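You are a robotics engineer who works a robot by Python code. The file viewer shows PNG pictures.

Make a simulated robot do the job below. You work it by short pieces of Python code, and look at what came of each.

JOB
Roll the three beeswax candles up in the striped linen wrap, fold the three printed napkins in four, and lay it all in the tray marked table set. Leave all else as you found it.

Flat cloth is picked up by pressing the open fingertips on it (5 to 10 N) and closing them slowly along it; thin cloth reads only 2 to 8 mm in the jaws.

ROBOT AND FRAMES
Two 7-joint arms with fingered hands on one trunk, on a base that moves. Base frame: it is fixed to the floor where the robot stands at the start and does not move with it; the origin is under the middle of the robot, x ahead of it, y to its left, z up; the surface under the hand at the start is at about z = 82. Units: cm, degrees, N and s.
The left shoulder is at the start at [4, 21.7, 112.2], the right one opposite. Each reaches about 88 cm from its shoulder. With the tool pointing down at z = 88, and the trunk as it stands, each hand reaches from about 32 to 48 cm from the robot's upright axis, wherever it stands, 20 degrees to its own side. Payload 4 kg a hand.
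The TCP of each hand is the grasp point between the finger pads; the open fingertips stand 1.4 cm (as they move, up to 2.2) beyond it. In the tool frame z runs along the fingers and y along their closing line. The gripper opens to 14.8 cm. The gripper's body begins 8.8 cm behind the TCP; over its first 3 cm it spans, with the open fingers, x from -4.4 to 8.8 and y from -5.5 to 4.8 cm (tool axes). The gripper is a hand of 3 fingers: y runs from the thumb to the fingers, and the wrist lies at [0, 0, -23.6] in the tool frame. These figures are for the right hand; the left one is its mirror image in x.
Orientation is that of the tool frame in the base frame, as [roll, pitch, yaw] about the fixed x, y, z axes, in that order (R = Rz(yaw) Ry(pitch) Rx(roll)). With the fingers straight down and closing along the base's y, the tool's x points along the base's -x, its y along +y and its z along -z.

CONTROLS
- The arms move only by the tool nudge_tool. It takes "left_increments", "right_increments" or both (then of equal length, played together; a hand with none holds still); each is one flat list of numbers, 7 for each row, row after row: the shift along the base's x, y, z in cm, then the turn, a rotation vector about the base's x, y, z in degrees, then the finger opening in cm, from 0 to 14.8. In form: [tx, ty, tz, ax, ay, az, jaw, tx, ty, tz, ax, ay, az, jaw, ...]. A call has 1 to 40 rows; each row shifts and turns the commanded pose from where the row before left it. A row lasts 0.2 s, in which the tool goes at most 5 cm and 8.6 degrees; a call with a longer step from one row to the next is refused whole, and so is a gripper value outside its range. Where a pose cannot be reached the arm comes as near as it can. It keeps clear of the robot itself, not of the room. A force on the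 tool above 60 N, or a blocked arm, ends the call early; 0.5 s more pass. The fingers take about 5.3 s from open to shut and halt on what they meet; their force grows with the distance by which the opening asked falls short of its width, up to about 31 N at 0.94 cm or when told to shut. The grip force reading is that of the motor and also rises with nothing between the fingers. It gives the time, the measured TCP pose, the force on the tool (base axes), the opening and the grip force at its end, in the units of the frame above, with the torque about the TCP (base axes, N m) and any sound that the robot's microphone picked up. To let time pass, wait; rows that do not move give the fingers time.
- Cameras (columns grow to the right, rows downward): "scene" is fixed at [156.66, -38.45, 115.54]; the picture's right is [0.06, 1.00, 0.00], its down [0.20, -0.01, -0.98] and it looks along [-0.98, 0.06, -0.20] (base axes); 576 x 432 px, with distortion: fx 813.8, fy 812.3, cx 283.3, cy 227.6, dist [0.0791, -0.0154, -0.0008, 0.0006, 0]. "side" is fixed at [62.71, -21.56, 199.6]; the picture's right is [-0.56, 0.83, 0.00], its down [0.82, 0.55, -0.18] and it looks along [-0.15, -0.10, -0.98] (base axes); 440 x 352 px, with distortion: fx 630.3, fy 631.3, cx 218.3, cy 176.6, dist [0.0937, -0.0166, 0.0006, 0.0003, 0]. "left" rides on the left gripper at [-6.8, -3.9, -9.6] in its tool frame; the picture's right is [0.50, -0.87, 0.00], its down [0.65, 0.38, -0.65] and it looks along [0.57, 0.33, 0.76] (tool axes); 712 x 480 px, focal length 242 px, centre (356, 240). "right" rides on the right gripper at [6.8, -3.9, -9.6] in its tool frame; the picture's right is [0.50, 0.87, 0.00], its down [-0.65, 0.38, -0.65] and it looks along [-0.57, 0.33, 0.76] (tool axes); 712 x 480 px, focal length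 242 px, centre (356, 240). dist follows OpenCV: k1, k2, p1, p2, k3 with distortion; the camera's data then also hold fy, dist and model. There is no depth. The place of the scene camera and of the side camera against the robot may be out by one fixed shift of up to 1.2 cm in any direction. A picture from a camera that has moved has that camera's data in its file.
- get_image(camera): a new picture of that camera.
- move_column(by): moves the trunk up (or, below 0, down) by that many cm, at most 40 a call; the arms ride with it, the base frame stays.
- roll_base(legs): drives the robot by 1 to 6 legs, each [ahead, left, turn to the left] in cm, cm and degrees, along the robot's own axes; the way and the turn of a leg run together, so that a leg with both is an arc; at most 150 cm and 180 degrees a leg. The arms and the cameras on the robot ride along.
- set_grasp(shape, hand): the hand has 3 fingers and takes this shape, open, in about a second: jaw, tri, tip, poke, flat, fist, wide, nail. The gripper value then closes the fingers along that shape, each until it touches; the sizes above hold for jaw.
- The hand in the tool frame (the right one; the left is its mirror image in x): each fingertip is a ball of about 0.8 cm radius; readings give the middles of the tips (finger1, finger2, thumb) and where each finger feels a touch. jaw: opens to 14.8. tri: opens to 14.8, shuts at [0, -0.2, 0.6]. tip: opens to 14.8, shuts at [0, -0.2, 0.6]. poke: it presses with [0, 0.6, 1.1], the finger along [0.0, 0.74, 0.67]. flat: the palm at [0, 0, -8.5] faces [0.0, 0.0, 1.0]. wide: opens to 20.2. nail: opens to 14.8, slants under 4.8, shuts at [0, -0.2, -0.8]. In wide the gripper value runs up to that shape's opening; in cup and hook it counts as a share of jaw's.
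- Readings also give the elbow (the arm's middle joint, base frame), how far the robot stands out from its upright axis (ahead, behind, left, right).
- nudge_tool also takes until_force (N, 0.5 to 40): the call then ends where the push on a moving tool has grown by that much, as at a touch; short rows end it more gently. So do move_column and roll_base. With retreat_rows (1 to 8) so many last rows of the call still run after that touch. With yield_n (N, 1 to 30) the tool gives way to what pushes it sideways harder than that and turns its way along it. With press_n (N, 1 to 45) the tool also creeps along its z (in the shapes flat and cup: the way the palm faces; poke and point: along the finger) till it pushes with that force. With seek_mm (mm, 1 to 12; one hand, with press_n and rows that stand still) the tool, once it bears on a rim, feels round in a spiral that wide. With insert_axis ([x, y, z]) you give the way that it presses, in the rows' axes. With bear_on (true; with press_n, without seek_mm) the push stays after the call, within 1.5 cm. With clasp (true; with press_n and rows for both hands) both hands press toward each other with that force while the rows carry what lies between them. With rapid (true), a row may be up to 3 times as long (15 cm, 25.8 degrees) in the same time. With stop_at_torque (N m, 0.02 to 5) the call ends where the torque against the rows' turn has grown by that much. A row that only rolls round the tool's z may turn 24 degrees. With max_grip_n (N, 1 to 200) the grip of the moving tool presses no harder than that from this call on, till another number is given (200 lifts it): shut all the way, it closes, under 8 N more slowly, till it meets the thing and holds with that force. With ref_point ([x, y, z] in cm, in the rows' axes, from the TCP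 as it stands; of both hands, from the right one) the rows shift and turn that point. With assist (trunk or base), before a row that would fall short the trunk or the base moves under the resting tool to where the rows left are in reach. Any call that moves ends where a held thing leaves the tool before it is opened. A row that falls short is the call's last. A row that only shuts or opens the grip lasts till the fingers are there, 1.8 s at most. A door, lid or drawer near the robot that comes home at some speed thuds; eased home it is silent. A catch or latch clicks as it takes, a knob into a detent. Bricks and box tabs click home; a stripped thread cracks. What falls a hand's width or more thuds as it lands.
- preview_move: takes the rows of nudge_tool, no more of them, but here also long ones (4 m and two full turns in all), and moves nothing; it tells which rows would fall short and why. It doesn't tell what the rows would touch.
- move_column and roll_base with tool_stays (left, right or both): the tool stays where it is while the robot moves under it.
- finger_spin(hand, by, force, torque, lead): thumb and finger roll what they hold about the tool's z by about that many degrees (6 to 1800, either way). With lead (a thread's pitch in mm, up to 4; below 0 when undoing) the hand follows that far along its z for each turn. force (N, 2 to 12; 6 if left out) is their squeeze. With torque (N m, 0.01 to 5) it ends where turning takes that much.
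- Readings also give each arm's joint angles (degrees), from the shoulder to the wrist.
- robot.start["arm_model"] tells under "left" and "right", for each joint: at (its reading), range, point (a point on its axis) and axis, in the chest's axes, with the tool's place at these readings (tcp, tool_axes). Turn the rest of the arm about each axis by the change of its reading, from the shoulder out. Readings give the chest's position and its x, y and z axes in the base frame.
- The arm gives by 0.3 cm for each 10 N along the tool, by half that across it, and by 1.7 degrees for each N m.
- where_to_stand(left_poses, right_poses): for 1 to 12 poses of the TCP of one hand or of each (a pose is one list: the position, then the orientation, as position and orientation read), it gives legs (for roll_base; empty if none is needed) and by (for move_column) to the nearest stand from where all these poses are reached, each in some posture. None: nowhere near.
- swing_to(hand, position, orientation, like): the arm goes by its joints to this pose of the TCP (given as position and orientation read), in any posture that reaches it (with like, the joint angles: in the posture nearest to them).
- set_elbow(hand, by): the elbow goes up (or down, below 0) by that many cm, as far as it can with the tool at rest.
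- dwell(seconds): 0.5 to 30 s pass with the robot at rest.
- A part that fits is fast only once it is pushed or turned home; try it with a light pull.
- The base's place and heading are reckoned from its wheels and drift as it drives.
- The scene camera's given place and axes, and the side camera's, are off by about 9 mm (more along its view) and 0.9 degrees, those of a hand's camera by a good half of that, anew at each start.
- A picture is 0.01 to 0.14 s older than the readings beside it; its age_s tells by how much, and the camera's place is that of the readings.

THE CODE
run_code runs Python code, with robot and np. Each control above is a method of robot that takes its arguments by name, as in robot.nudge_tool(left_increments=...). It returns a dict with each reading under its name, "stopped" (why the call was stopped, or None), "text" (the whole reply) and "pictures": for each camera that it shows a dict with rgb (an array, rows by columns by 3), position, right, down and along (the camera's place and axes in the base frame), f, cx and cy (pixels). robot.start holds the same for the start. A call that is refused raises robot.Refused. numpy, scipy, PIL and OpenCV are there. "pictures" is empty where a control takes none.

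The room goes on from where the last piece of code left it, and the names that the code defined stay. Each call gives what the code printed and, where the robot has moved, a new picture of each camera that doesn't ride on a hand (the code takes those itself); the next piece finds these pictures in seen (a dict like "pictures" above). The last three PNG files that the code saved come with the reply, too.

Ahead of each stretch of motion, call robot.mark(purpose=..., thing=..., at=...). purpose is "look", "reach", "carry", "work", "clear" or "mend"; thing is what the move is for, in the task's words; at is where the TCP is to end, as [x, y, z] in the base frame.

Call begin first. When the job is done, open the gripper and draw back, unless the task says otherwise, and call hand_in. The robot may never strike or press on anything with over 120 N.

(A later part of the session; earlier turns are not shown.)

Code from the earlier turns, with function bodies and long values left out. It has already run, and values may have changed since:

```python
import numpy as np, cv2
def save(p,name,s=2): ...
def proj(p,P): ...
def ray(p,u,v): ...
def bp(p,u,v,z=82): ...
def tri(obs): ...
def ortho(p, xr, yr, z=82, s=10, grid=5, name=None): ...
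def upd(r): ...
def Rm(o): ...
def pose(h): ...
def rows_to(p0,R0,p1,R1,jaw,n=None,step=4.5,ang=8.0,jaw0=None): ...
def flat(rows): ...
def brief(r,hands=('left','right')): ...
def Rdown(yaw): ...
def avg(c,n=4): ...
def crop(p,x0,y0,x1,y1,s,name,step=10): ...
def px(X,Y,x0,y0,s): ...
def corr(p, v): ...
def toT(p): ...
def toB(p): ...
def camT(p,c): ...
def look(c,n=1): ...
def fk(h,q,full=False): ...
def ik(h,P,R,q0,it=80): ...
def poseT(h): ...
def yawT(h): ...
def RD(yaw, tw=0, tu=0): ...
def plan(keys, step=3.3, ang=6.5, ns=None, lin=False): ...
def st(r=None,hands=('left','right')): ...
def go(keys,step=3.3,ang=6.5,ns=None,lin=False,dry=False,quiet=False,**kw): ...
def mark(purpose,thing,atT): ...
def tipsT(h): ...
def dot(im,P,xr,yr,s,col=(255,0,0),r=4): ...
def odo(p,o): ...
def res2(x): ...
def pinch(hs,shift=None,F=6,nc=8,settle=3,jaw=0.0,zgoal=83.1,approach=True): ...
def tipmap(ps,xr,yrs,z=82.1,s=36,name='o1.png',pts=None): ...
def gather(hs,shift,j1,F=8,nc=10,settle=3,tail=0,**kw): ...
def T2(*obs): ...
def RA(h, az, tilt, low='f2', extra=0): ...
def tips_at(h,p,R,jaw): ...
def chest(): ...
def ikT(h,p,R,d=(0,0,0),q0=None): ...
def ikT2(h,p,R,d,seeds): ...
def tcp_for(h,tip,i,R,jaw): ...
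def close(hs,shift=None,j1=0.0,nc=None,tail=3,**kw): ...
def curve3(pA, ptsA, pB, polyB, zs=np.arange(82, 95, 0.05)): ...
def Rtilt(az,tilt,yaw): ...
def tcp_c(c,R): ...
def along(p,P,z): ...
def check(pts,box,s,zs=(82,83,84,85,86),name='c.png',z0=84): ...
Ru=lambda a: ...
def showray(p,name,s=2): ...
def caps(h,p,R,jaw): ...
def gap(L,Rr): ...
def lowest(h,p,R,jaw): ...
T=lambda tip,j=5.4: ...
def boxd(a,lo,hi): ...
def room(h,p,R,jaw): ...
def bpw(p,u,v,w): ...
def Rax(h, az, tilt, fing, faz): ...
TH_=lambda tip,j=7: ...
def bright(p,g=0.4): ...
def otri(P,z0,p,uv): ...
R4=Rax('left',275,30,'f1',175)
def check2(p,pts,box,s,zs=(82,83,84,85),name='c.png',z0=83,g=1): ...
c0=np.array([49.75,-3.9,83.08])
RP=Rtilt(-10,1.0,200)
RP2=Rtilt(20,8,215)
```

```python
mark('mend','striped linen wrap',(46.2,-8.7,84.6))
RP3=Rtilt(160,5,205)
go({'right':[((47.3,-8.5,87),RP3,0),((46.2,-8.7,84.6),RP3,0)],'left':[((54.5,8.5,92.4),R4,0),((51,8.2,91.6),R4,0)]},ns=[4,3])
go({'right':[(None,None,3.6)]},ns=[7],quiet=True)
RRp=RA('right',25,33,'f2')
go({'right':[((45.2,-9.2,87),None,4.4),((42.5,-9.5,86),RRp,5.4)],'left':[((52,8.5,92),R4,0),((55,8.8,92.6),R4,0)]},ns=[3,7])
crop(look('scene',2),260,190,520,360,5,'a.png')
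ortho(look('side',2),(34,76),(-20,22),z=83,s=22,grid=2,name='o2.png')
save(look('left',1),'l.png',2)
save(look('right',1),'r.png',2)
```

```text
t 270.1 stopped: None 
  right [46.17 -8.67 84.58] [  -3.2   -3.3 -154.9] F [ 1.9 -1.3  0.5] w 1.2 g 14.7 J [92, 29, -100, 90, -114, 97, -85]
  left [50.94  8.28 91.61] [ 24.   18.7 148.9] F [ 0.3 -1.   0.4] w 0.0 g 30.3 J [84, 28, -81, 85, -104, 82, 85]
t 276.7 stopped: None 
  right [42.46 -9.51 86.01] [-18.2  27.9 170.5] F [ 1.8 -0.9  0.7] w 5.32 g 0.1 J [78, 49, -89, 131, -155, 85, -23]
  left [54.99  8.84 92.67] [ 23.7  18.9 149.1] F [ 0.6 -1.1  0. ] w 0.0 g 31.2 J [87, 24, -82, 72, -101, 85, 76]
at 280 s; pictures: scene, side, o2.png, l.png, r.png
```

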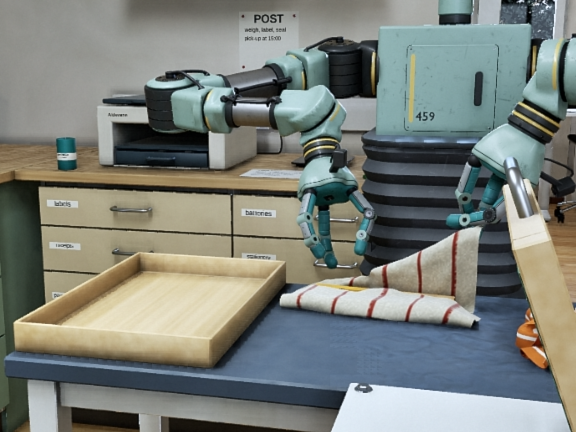

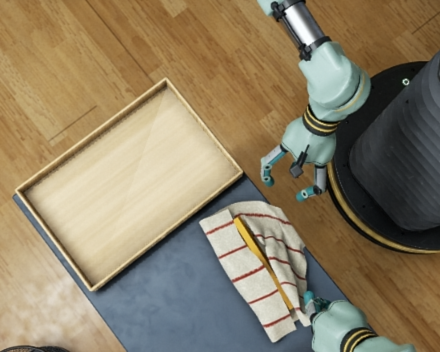

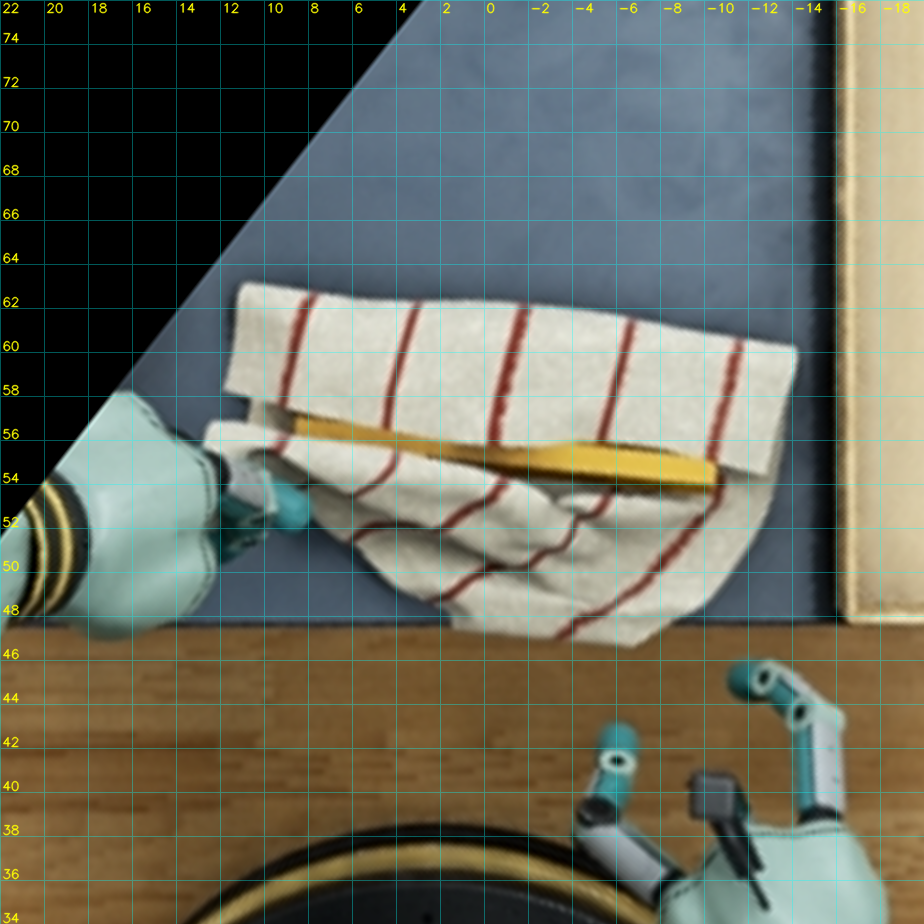

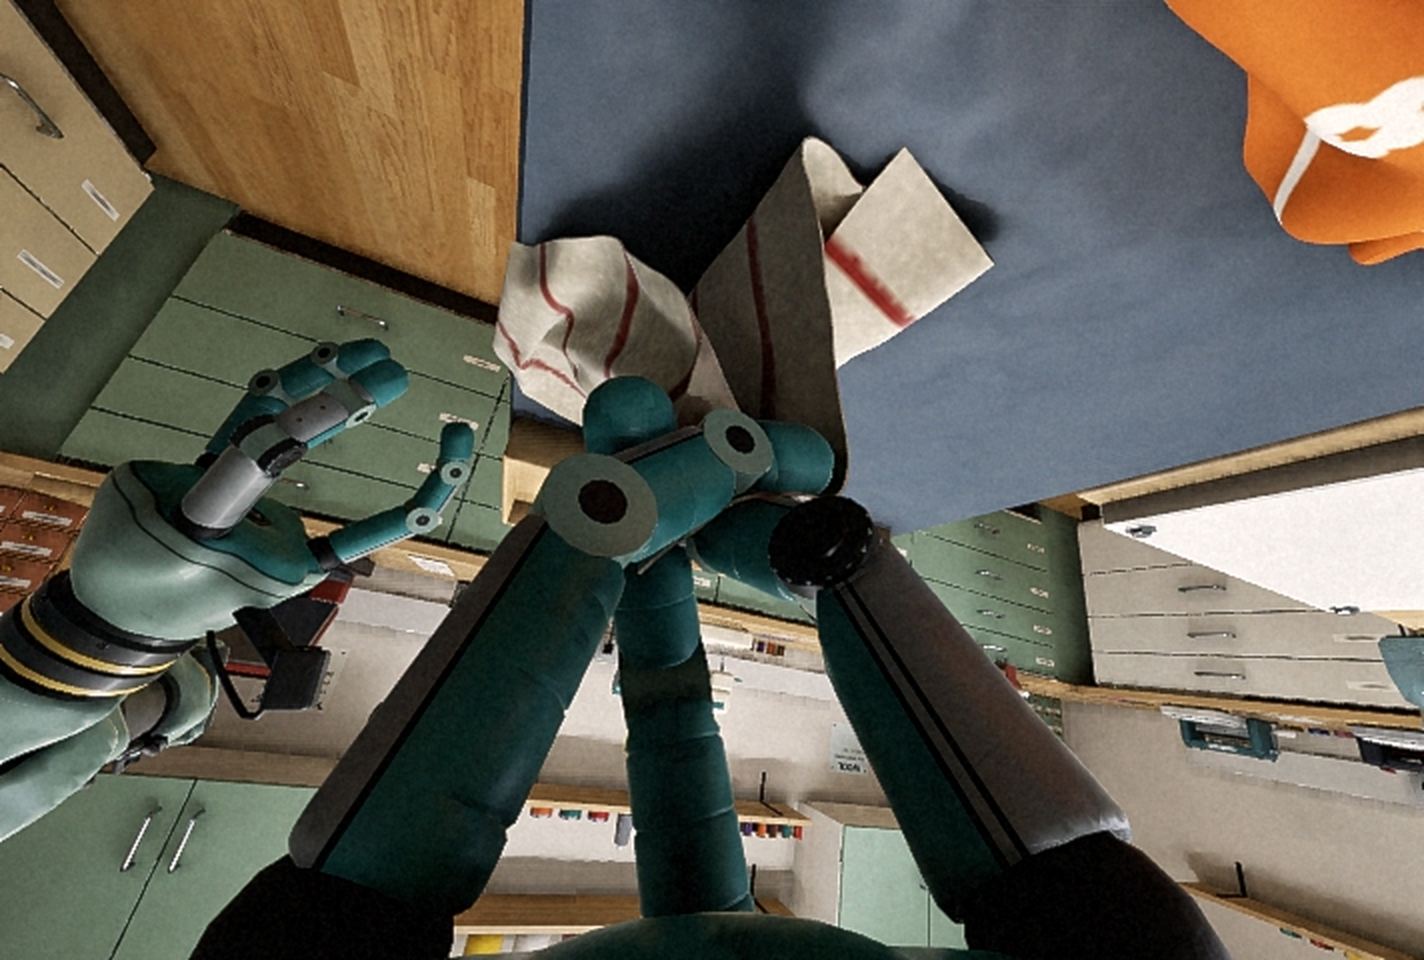

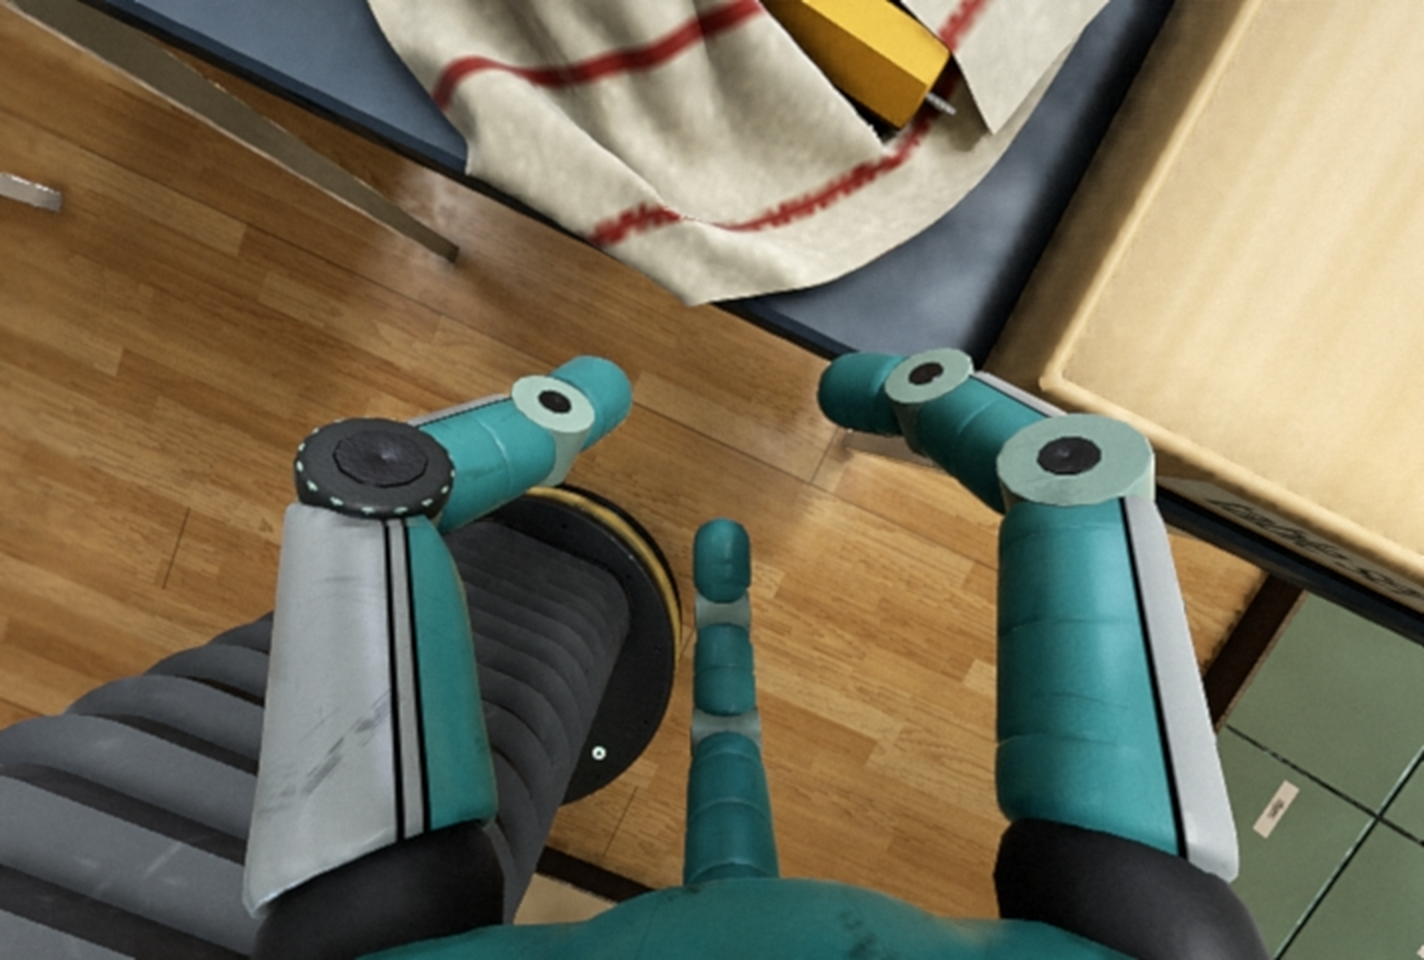

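```python
RS=RA('right',50,45,'f2'); T=lambda tip,j=6.5:tcp_for('right',tip,1,RS,j)
tips=[(44.2,-7.6,80.8),(46.1,-5.9,80.5),(46.3,-5.7,81.9),(47.0,-5.3,82.75),(47.8,-4.9,83.15)]
for t in tips: print(room('right',T(t),RS,6.5),tips_at('right',T(t),RS,6.5).round(1).tolist(),gap((*poseT('left'),0),(T(t),RS,6.5)))
mark('reach','striped linen wrap',T(tips[-1]))
go({'right':[(T(t),RS,6.5) for t in tips]},ns=[6,2,2,2,2],lin=True)
ortho(look('side',2),(34,76),(-20,22),z=83,s=22,grid=2,name='o2.png')
save(look('left',1),'l.png',2)
save(look('right',1),'r.png',2)
```

```text
{'slab': 2.25} [[49.6, -6.6, 85.1], [44.2, -7.6, 80.8], [44.3, -2.1, 85.1]] (np.float64(14.13), [52.1, 9.6, 93.5])
{'slab': 0.4} [[51.5, -4.9, 84.8], [46.1, -5.9, 80.5], [46.2, -0.4, 84.8]] (np.float64(12.03), [52.1, 9.6, 93.5])
{'slab': 0.2} [[51.7, -4.7, 86.2], [46.3, -5.7, 81.9], [46.4, -0.2, 86.2]] (np.float64(11.15), [52.1, 9.6, 93.5])
{'slab': -0.02} [[52.4, -4.3, 87.0], [47.0, -5.3, 82.8], [47.1, 0.2, 87.0]] (np.float64(10.14), [52.1, 9.6, 93.5])
{'slab': 0.3} [[53.2, -3.9, 87.4], [47.8, -4.9, 83.2], [47.9, 0.6, 87.4]] (np.float64(9.27), [52.1, 9.6, 93.5])
t 283.4 stopped: None 
  right [48.9  -3.2  86.23] [ -26.6   36.6 -169.6] F [-7.6 -2.7 -0.2] w 6.96 g 0.0 J [74, 45, -87, 113, -134, 53, -48]
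   {'right_touch': [None, [-4.38, 2.5, 1.5], None]}
at 283 s; pictures: scene, side, o2.png, l.png, r.png
```

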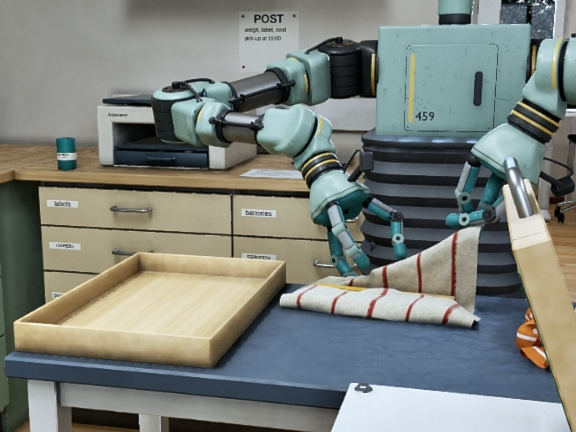

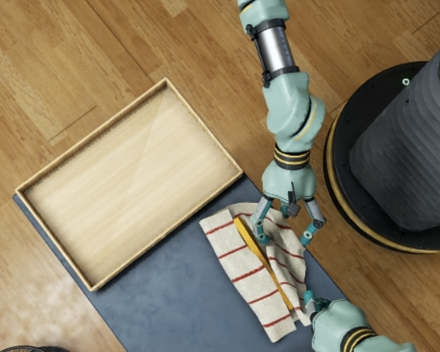

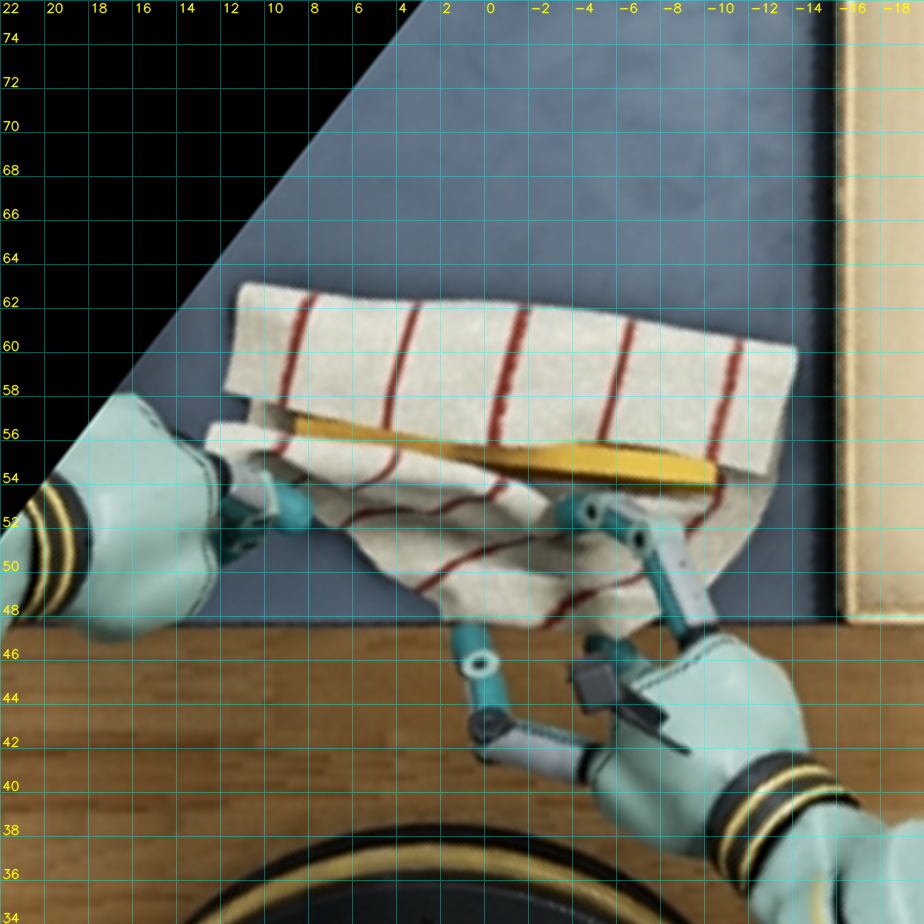

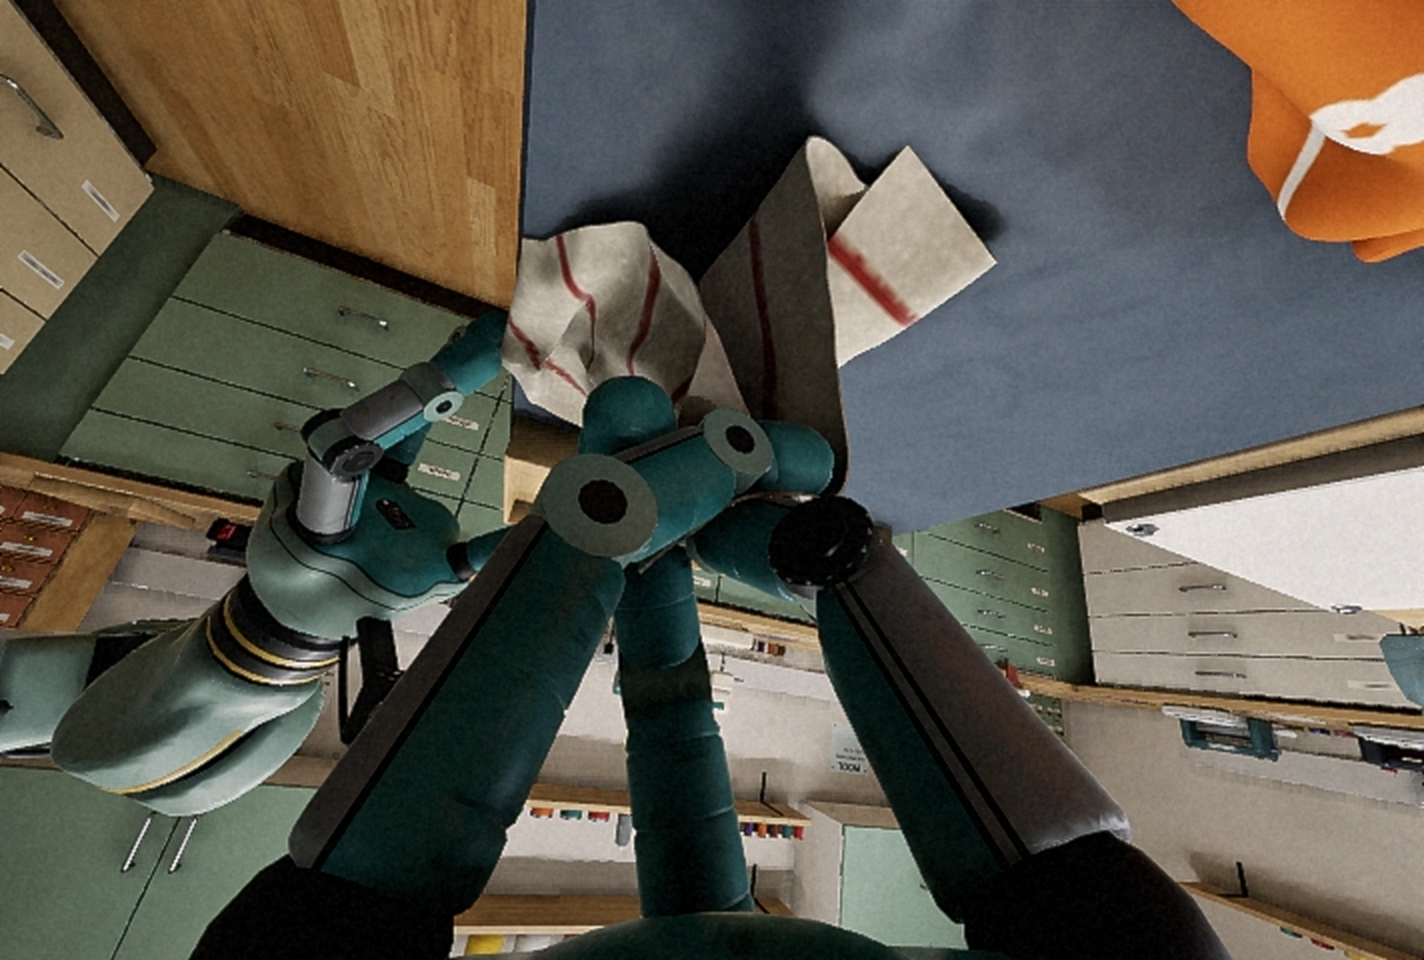

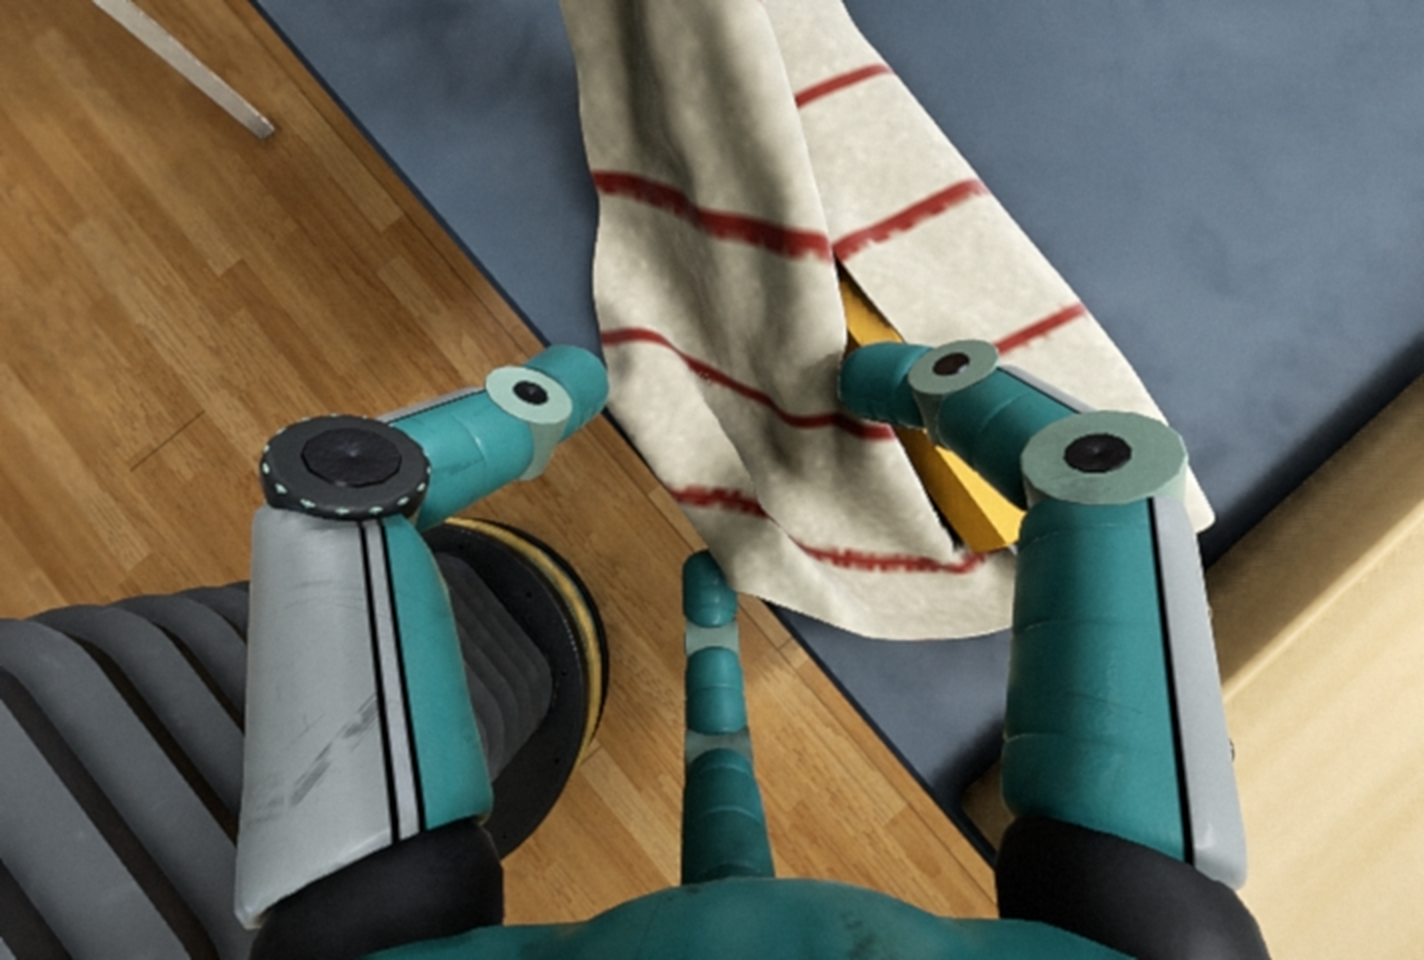

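```python
print(tipsT('right').round(2))
tips=[(46.9,-5.3,83.05),(47.2,-5.1,83.2),(48.0,-4.8,83.3)]
go({'right':[(T(t),RS,6.5) for t in tips]},ns=[2,2,2],lin=True)
print(tipsT('right').round(2))
save(look('left',1),'l.png',2)
save(look('right',1),'r.png',2)
```

```text
[[52.85 -4.09 87.18]
 [46.44 -5.25 82.31]
 [47.42  0.55 87.3 ]]
t 285.1 stopped: None 
  right [50.06 -2.77 86.77] [ -26.2   39.  -168.9] F [1.4 0.9 0.8] w 6.48 g 0.1 J [76, 44, -88, 112, -135, 51, -48]
[[53.96 -3.63 87.88]
 [48.54 -4.55 83.41]
 [48.5   0.97 87.78]]
at 285 s; pictures: scene, side, l.png, r.png
```

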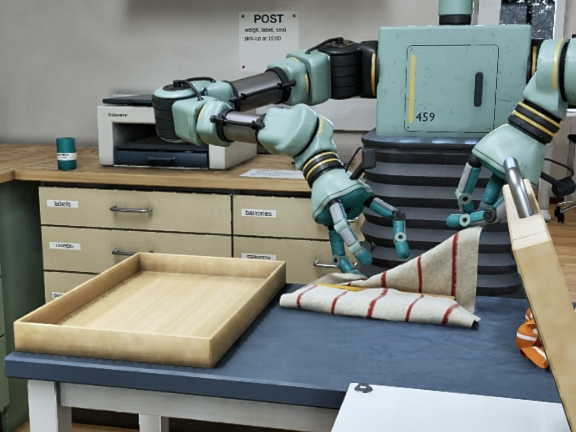

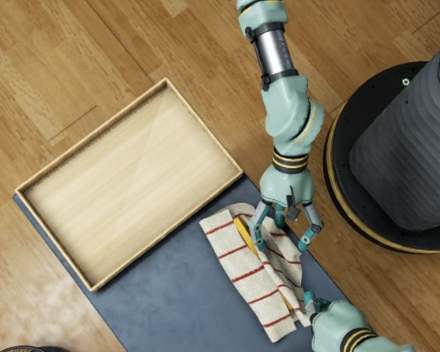

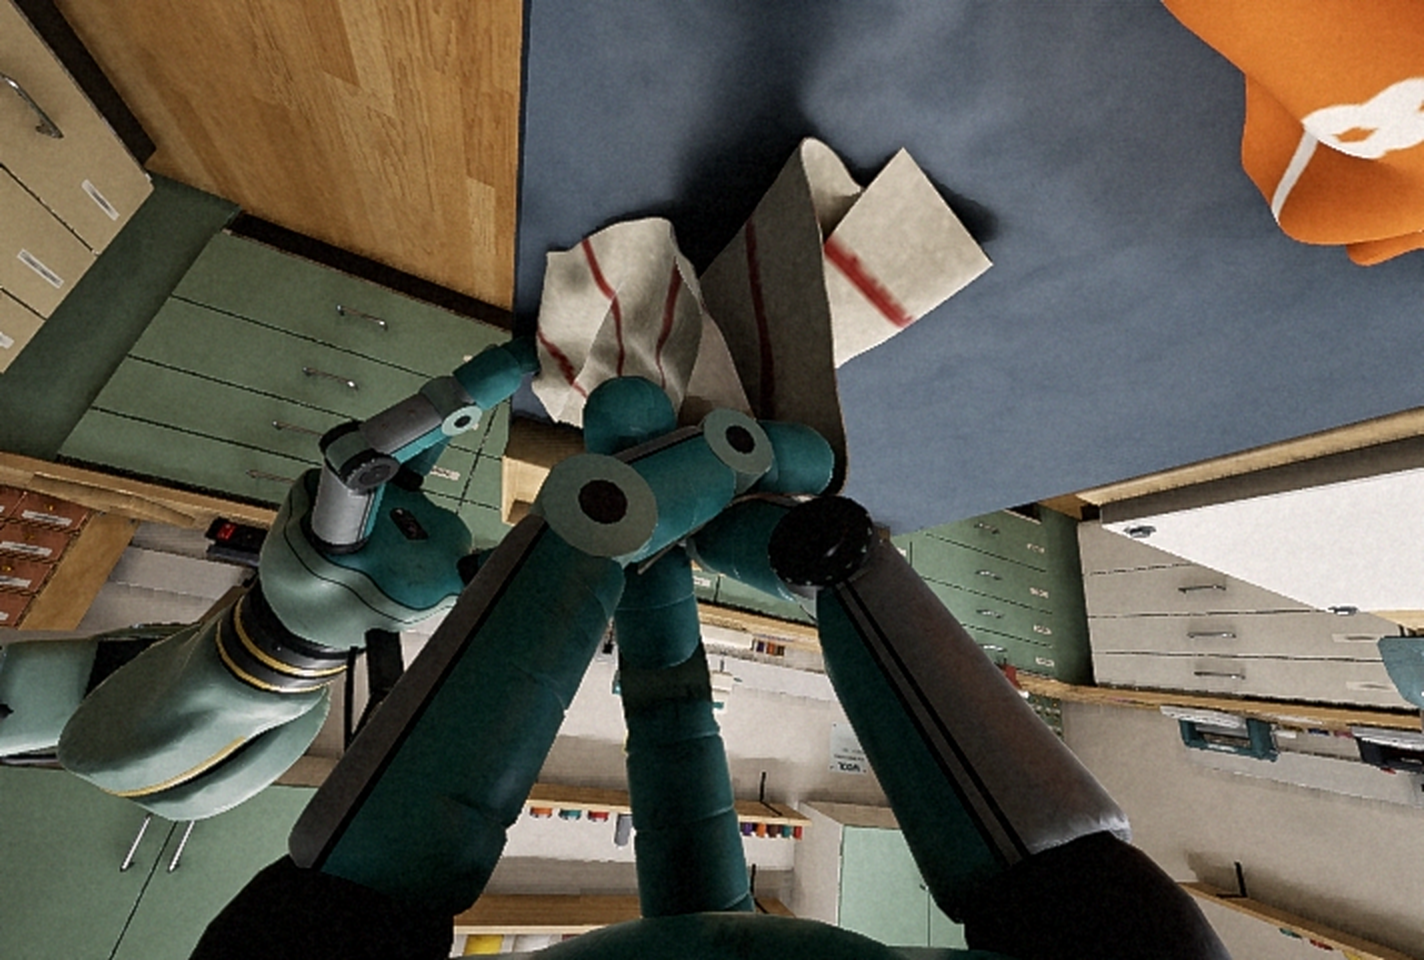

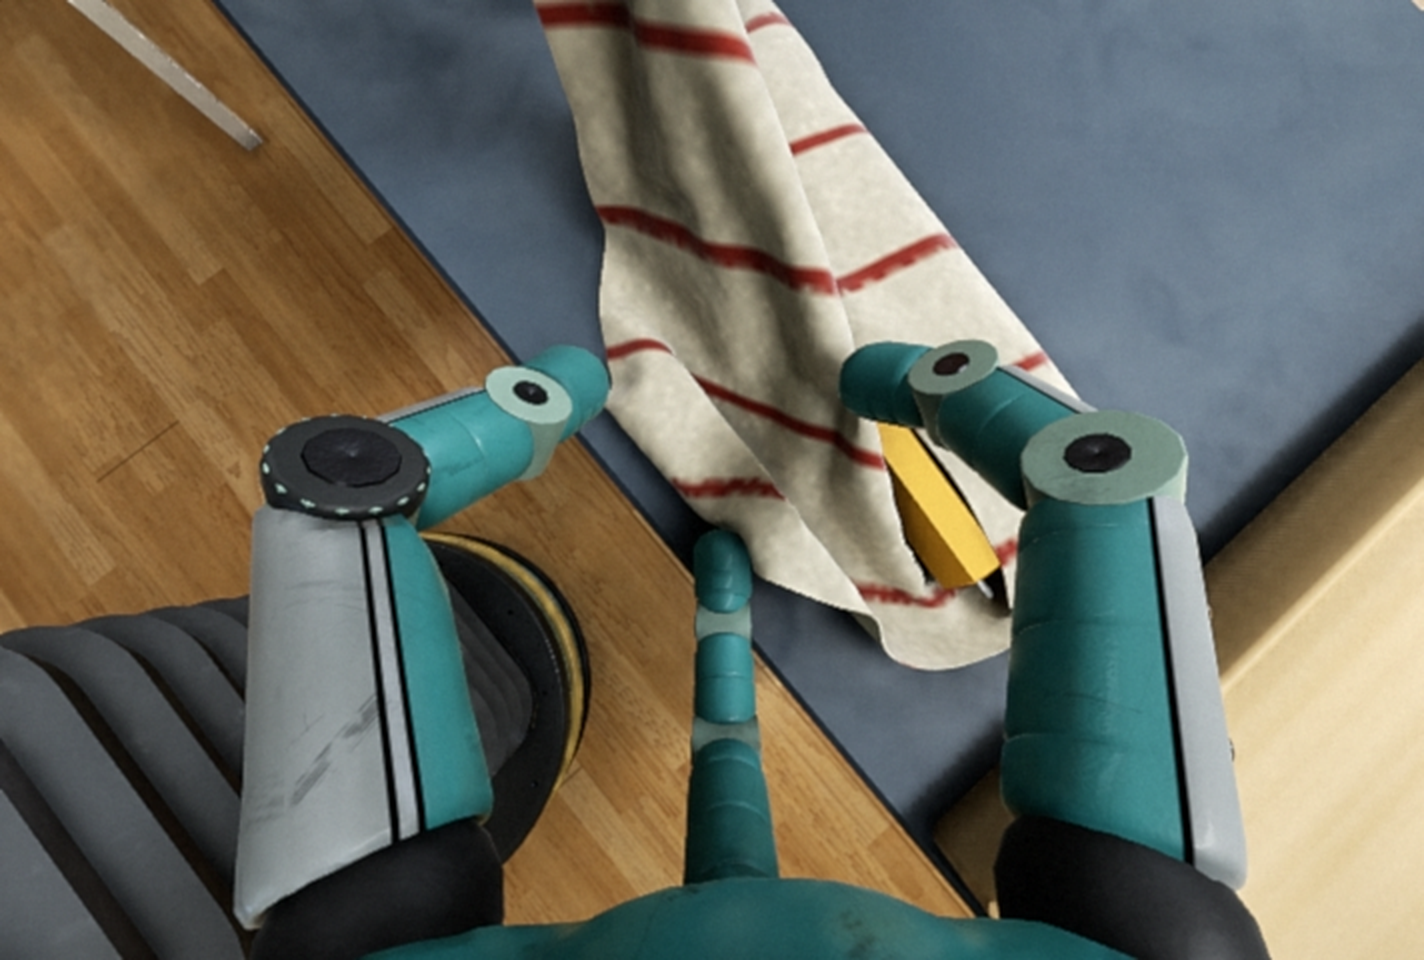

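```python
pr=look('right',3); pt=look('side',4); ps=look('scene',4)
crop(ps,270,245,400,315,10,'a.png')
ortho(pt,(44,64),(-16,8),z=83,s=48,grid=1,name='o2.png')
crop(pr,310,200,540,360,6,'b.png')
```

```text
at 285 s; pictures: a.png, o2.png, b.png
```

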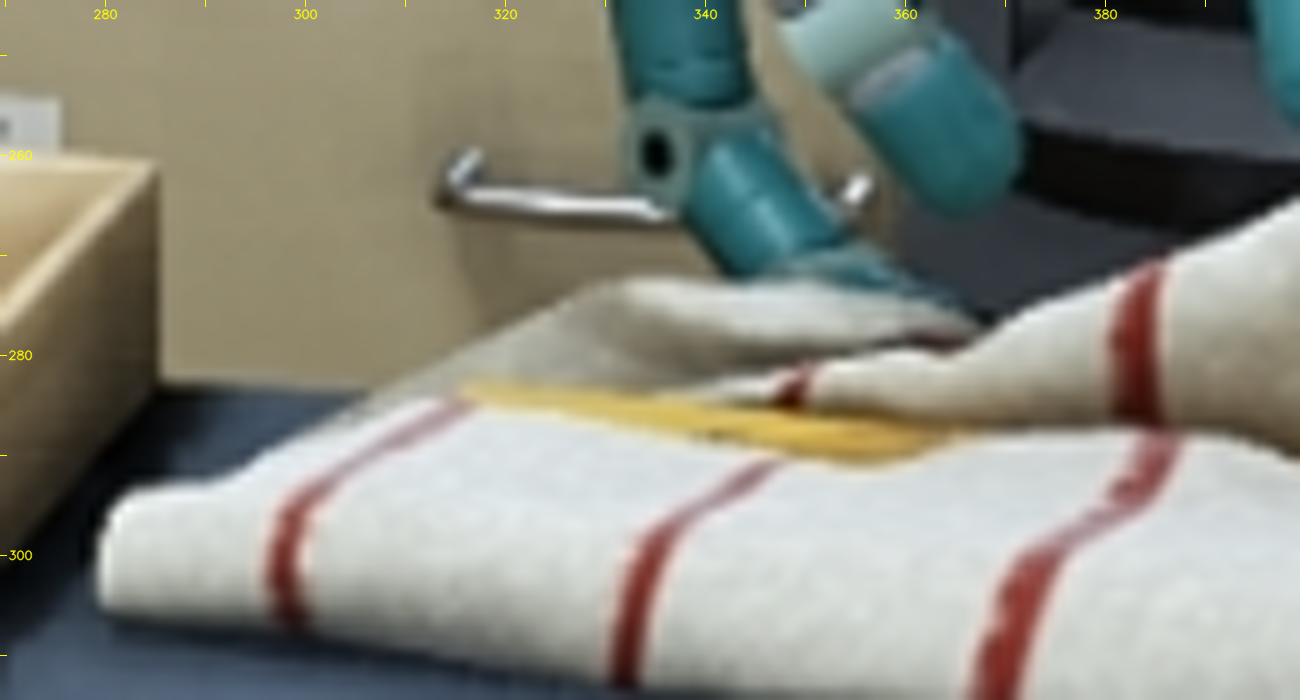

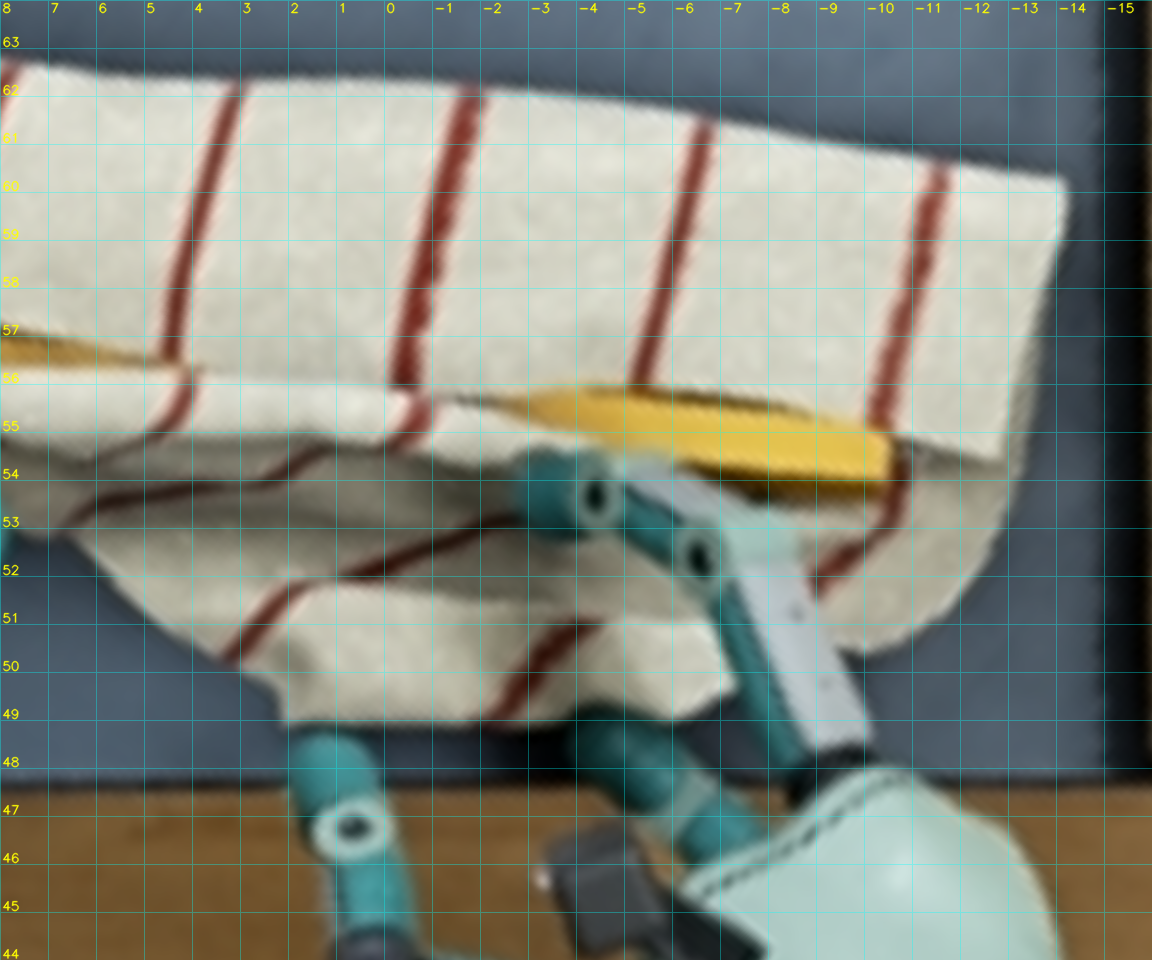

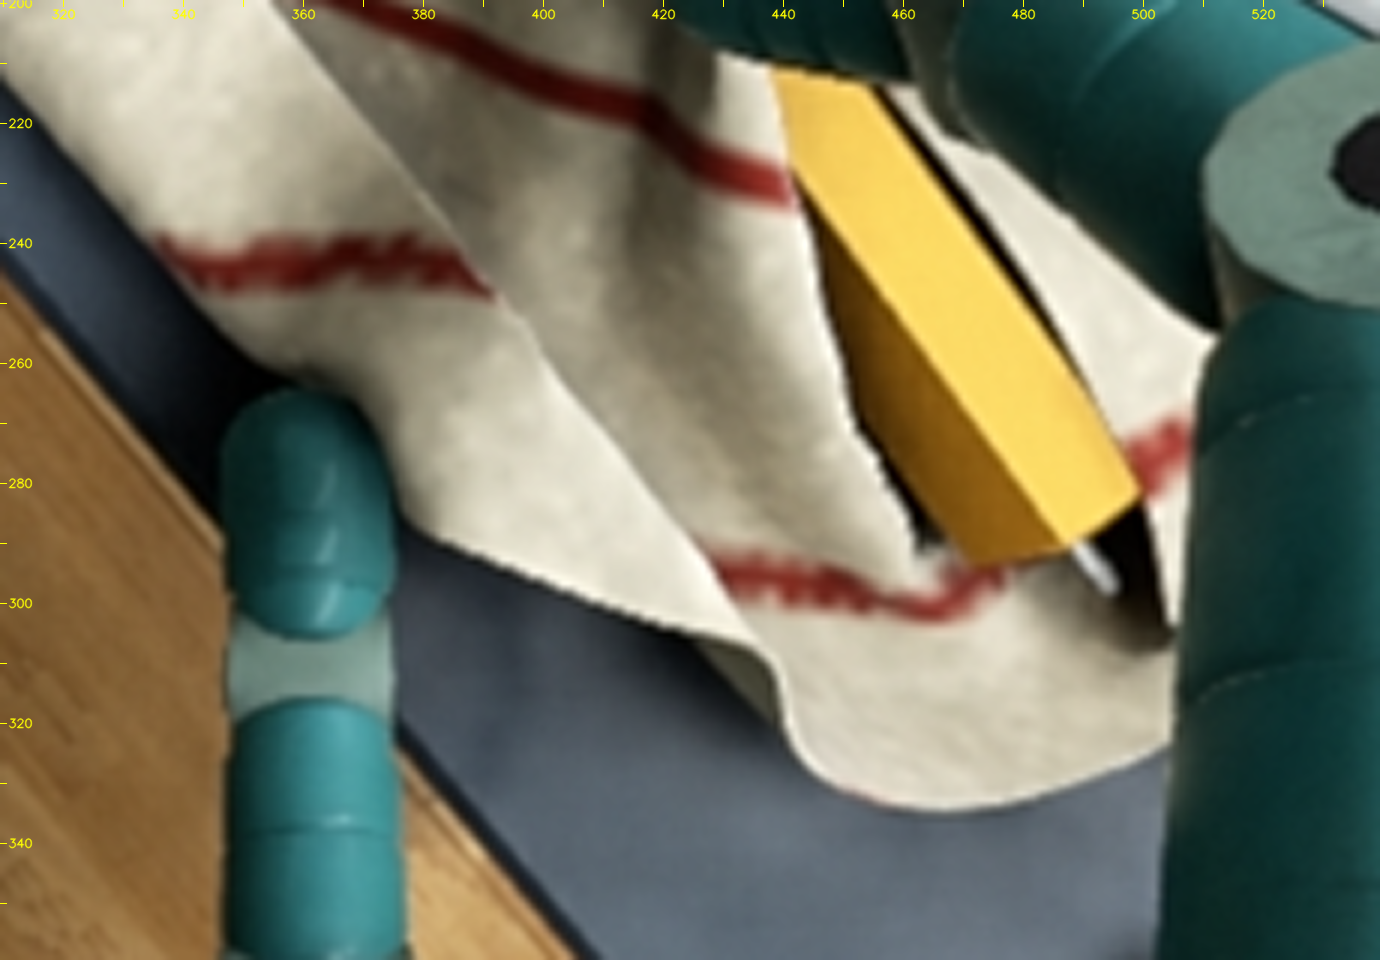

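```python
RS=RA('right',62,45,'f2'); T=lambda tip,j=6.5:tcp_for('right',tip,1,RS,j)
tips=[(47.7,-6.3,83.4),(48.3,-8.5,83.2),(49.7,-8.0,83.15),(50.2,-5.8,83.35)]
for t in tips: print(room('right',T(t),RS,6.5),tips_at('right',T(t),RS,6.5).round(1).tolist())
go({'right':[(T(t),RS,6.5) for t in tips]},ns=[2,2,2,3])
print(tipsT('right').round(2))
ortho(look('side',2),(40,64),(-18,12),z=84,s=36,grid=1,name='o2.png')
save(look('left',1),'l.png',2)
save(look('right',1),'r.png',2)
```

```text
{'slab': 0.55} [[52.8, -4.2, 87.7], [47.7, -6.3, 83.4], [46.6, -0.9, 87.7]]
{'slab': 0.35} [[53.4, -6.4, 87.5], [48.3, -8.5, 83.2], [47.2, -3.1, 87.5]]
{'slab': 0.3, 'trayL': 2.34, 'trayN': 2.34} [[54.8, -5.9, 87.4], [49.7, -8.0, 83.2], [48.6, -2.6, 87.4]]
{'slab': 0.5} [[55.3, -3.7, 87.6], [50.2, -5.8, 83.4], [49.1, -0.4, 87.6]]
t 287.4 stopped: None 
  right [51.36 -3.71 86.61] [ -26.9   37.9 -157.5] F [1.3 0.1 0.9] w 6.48 g 0.0 J [78, 44, -90, 101, -106, 45, -79]
[[55.38 -3.75 87.64]
 [50.16 -5.76 83.27]
 [49.09 -0.37 87.68]]
at 287 s; pictures: scene, side, o2.png, l.png, r.png
```

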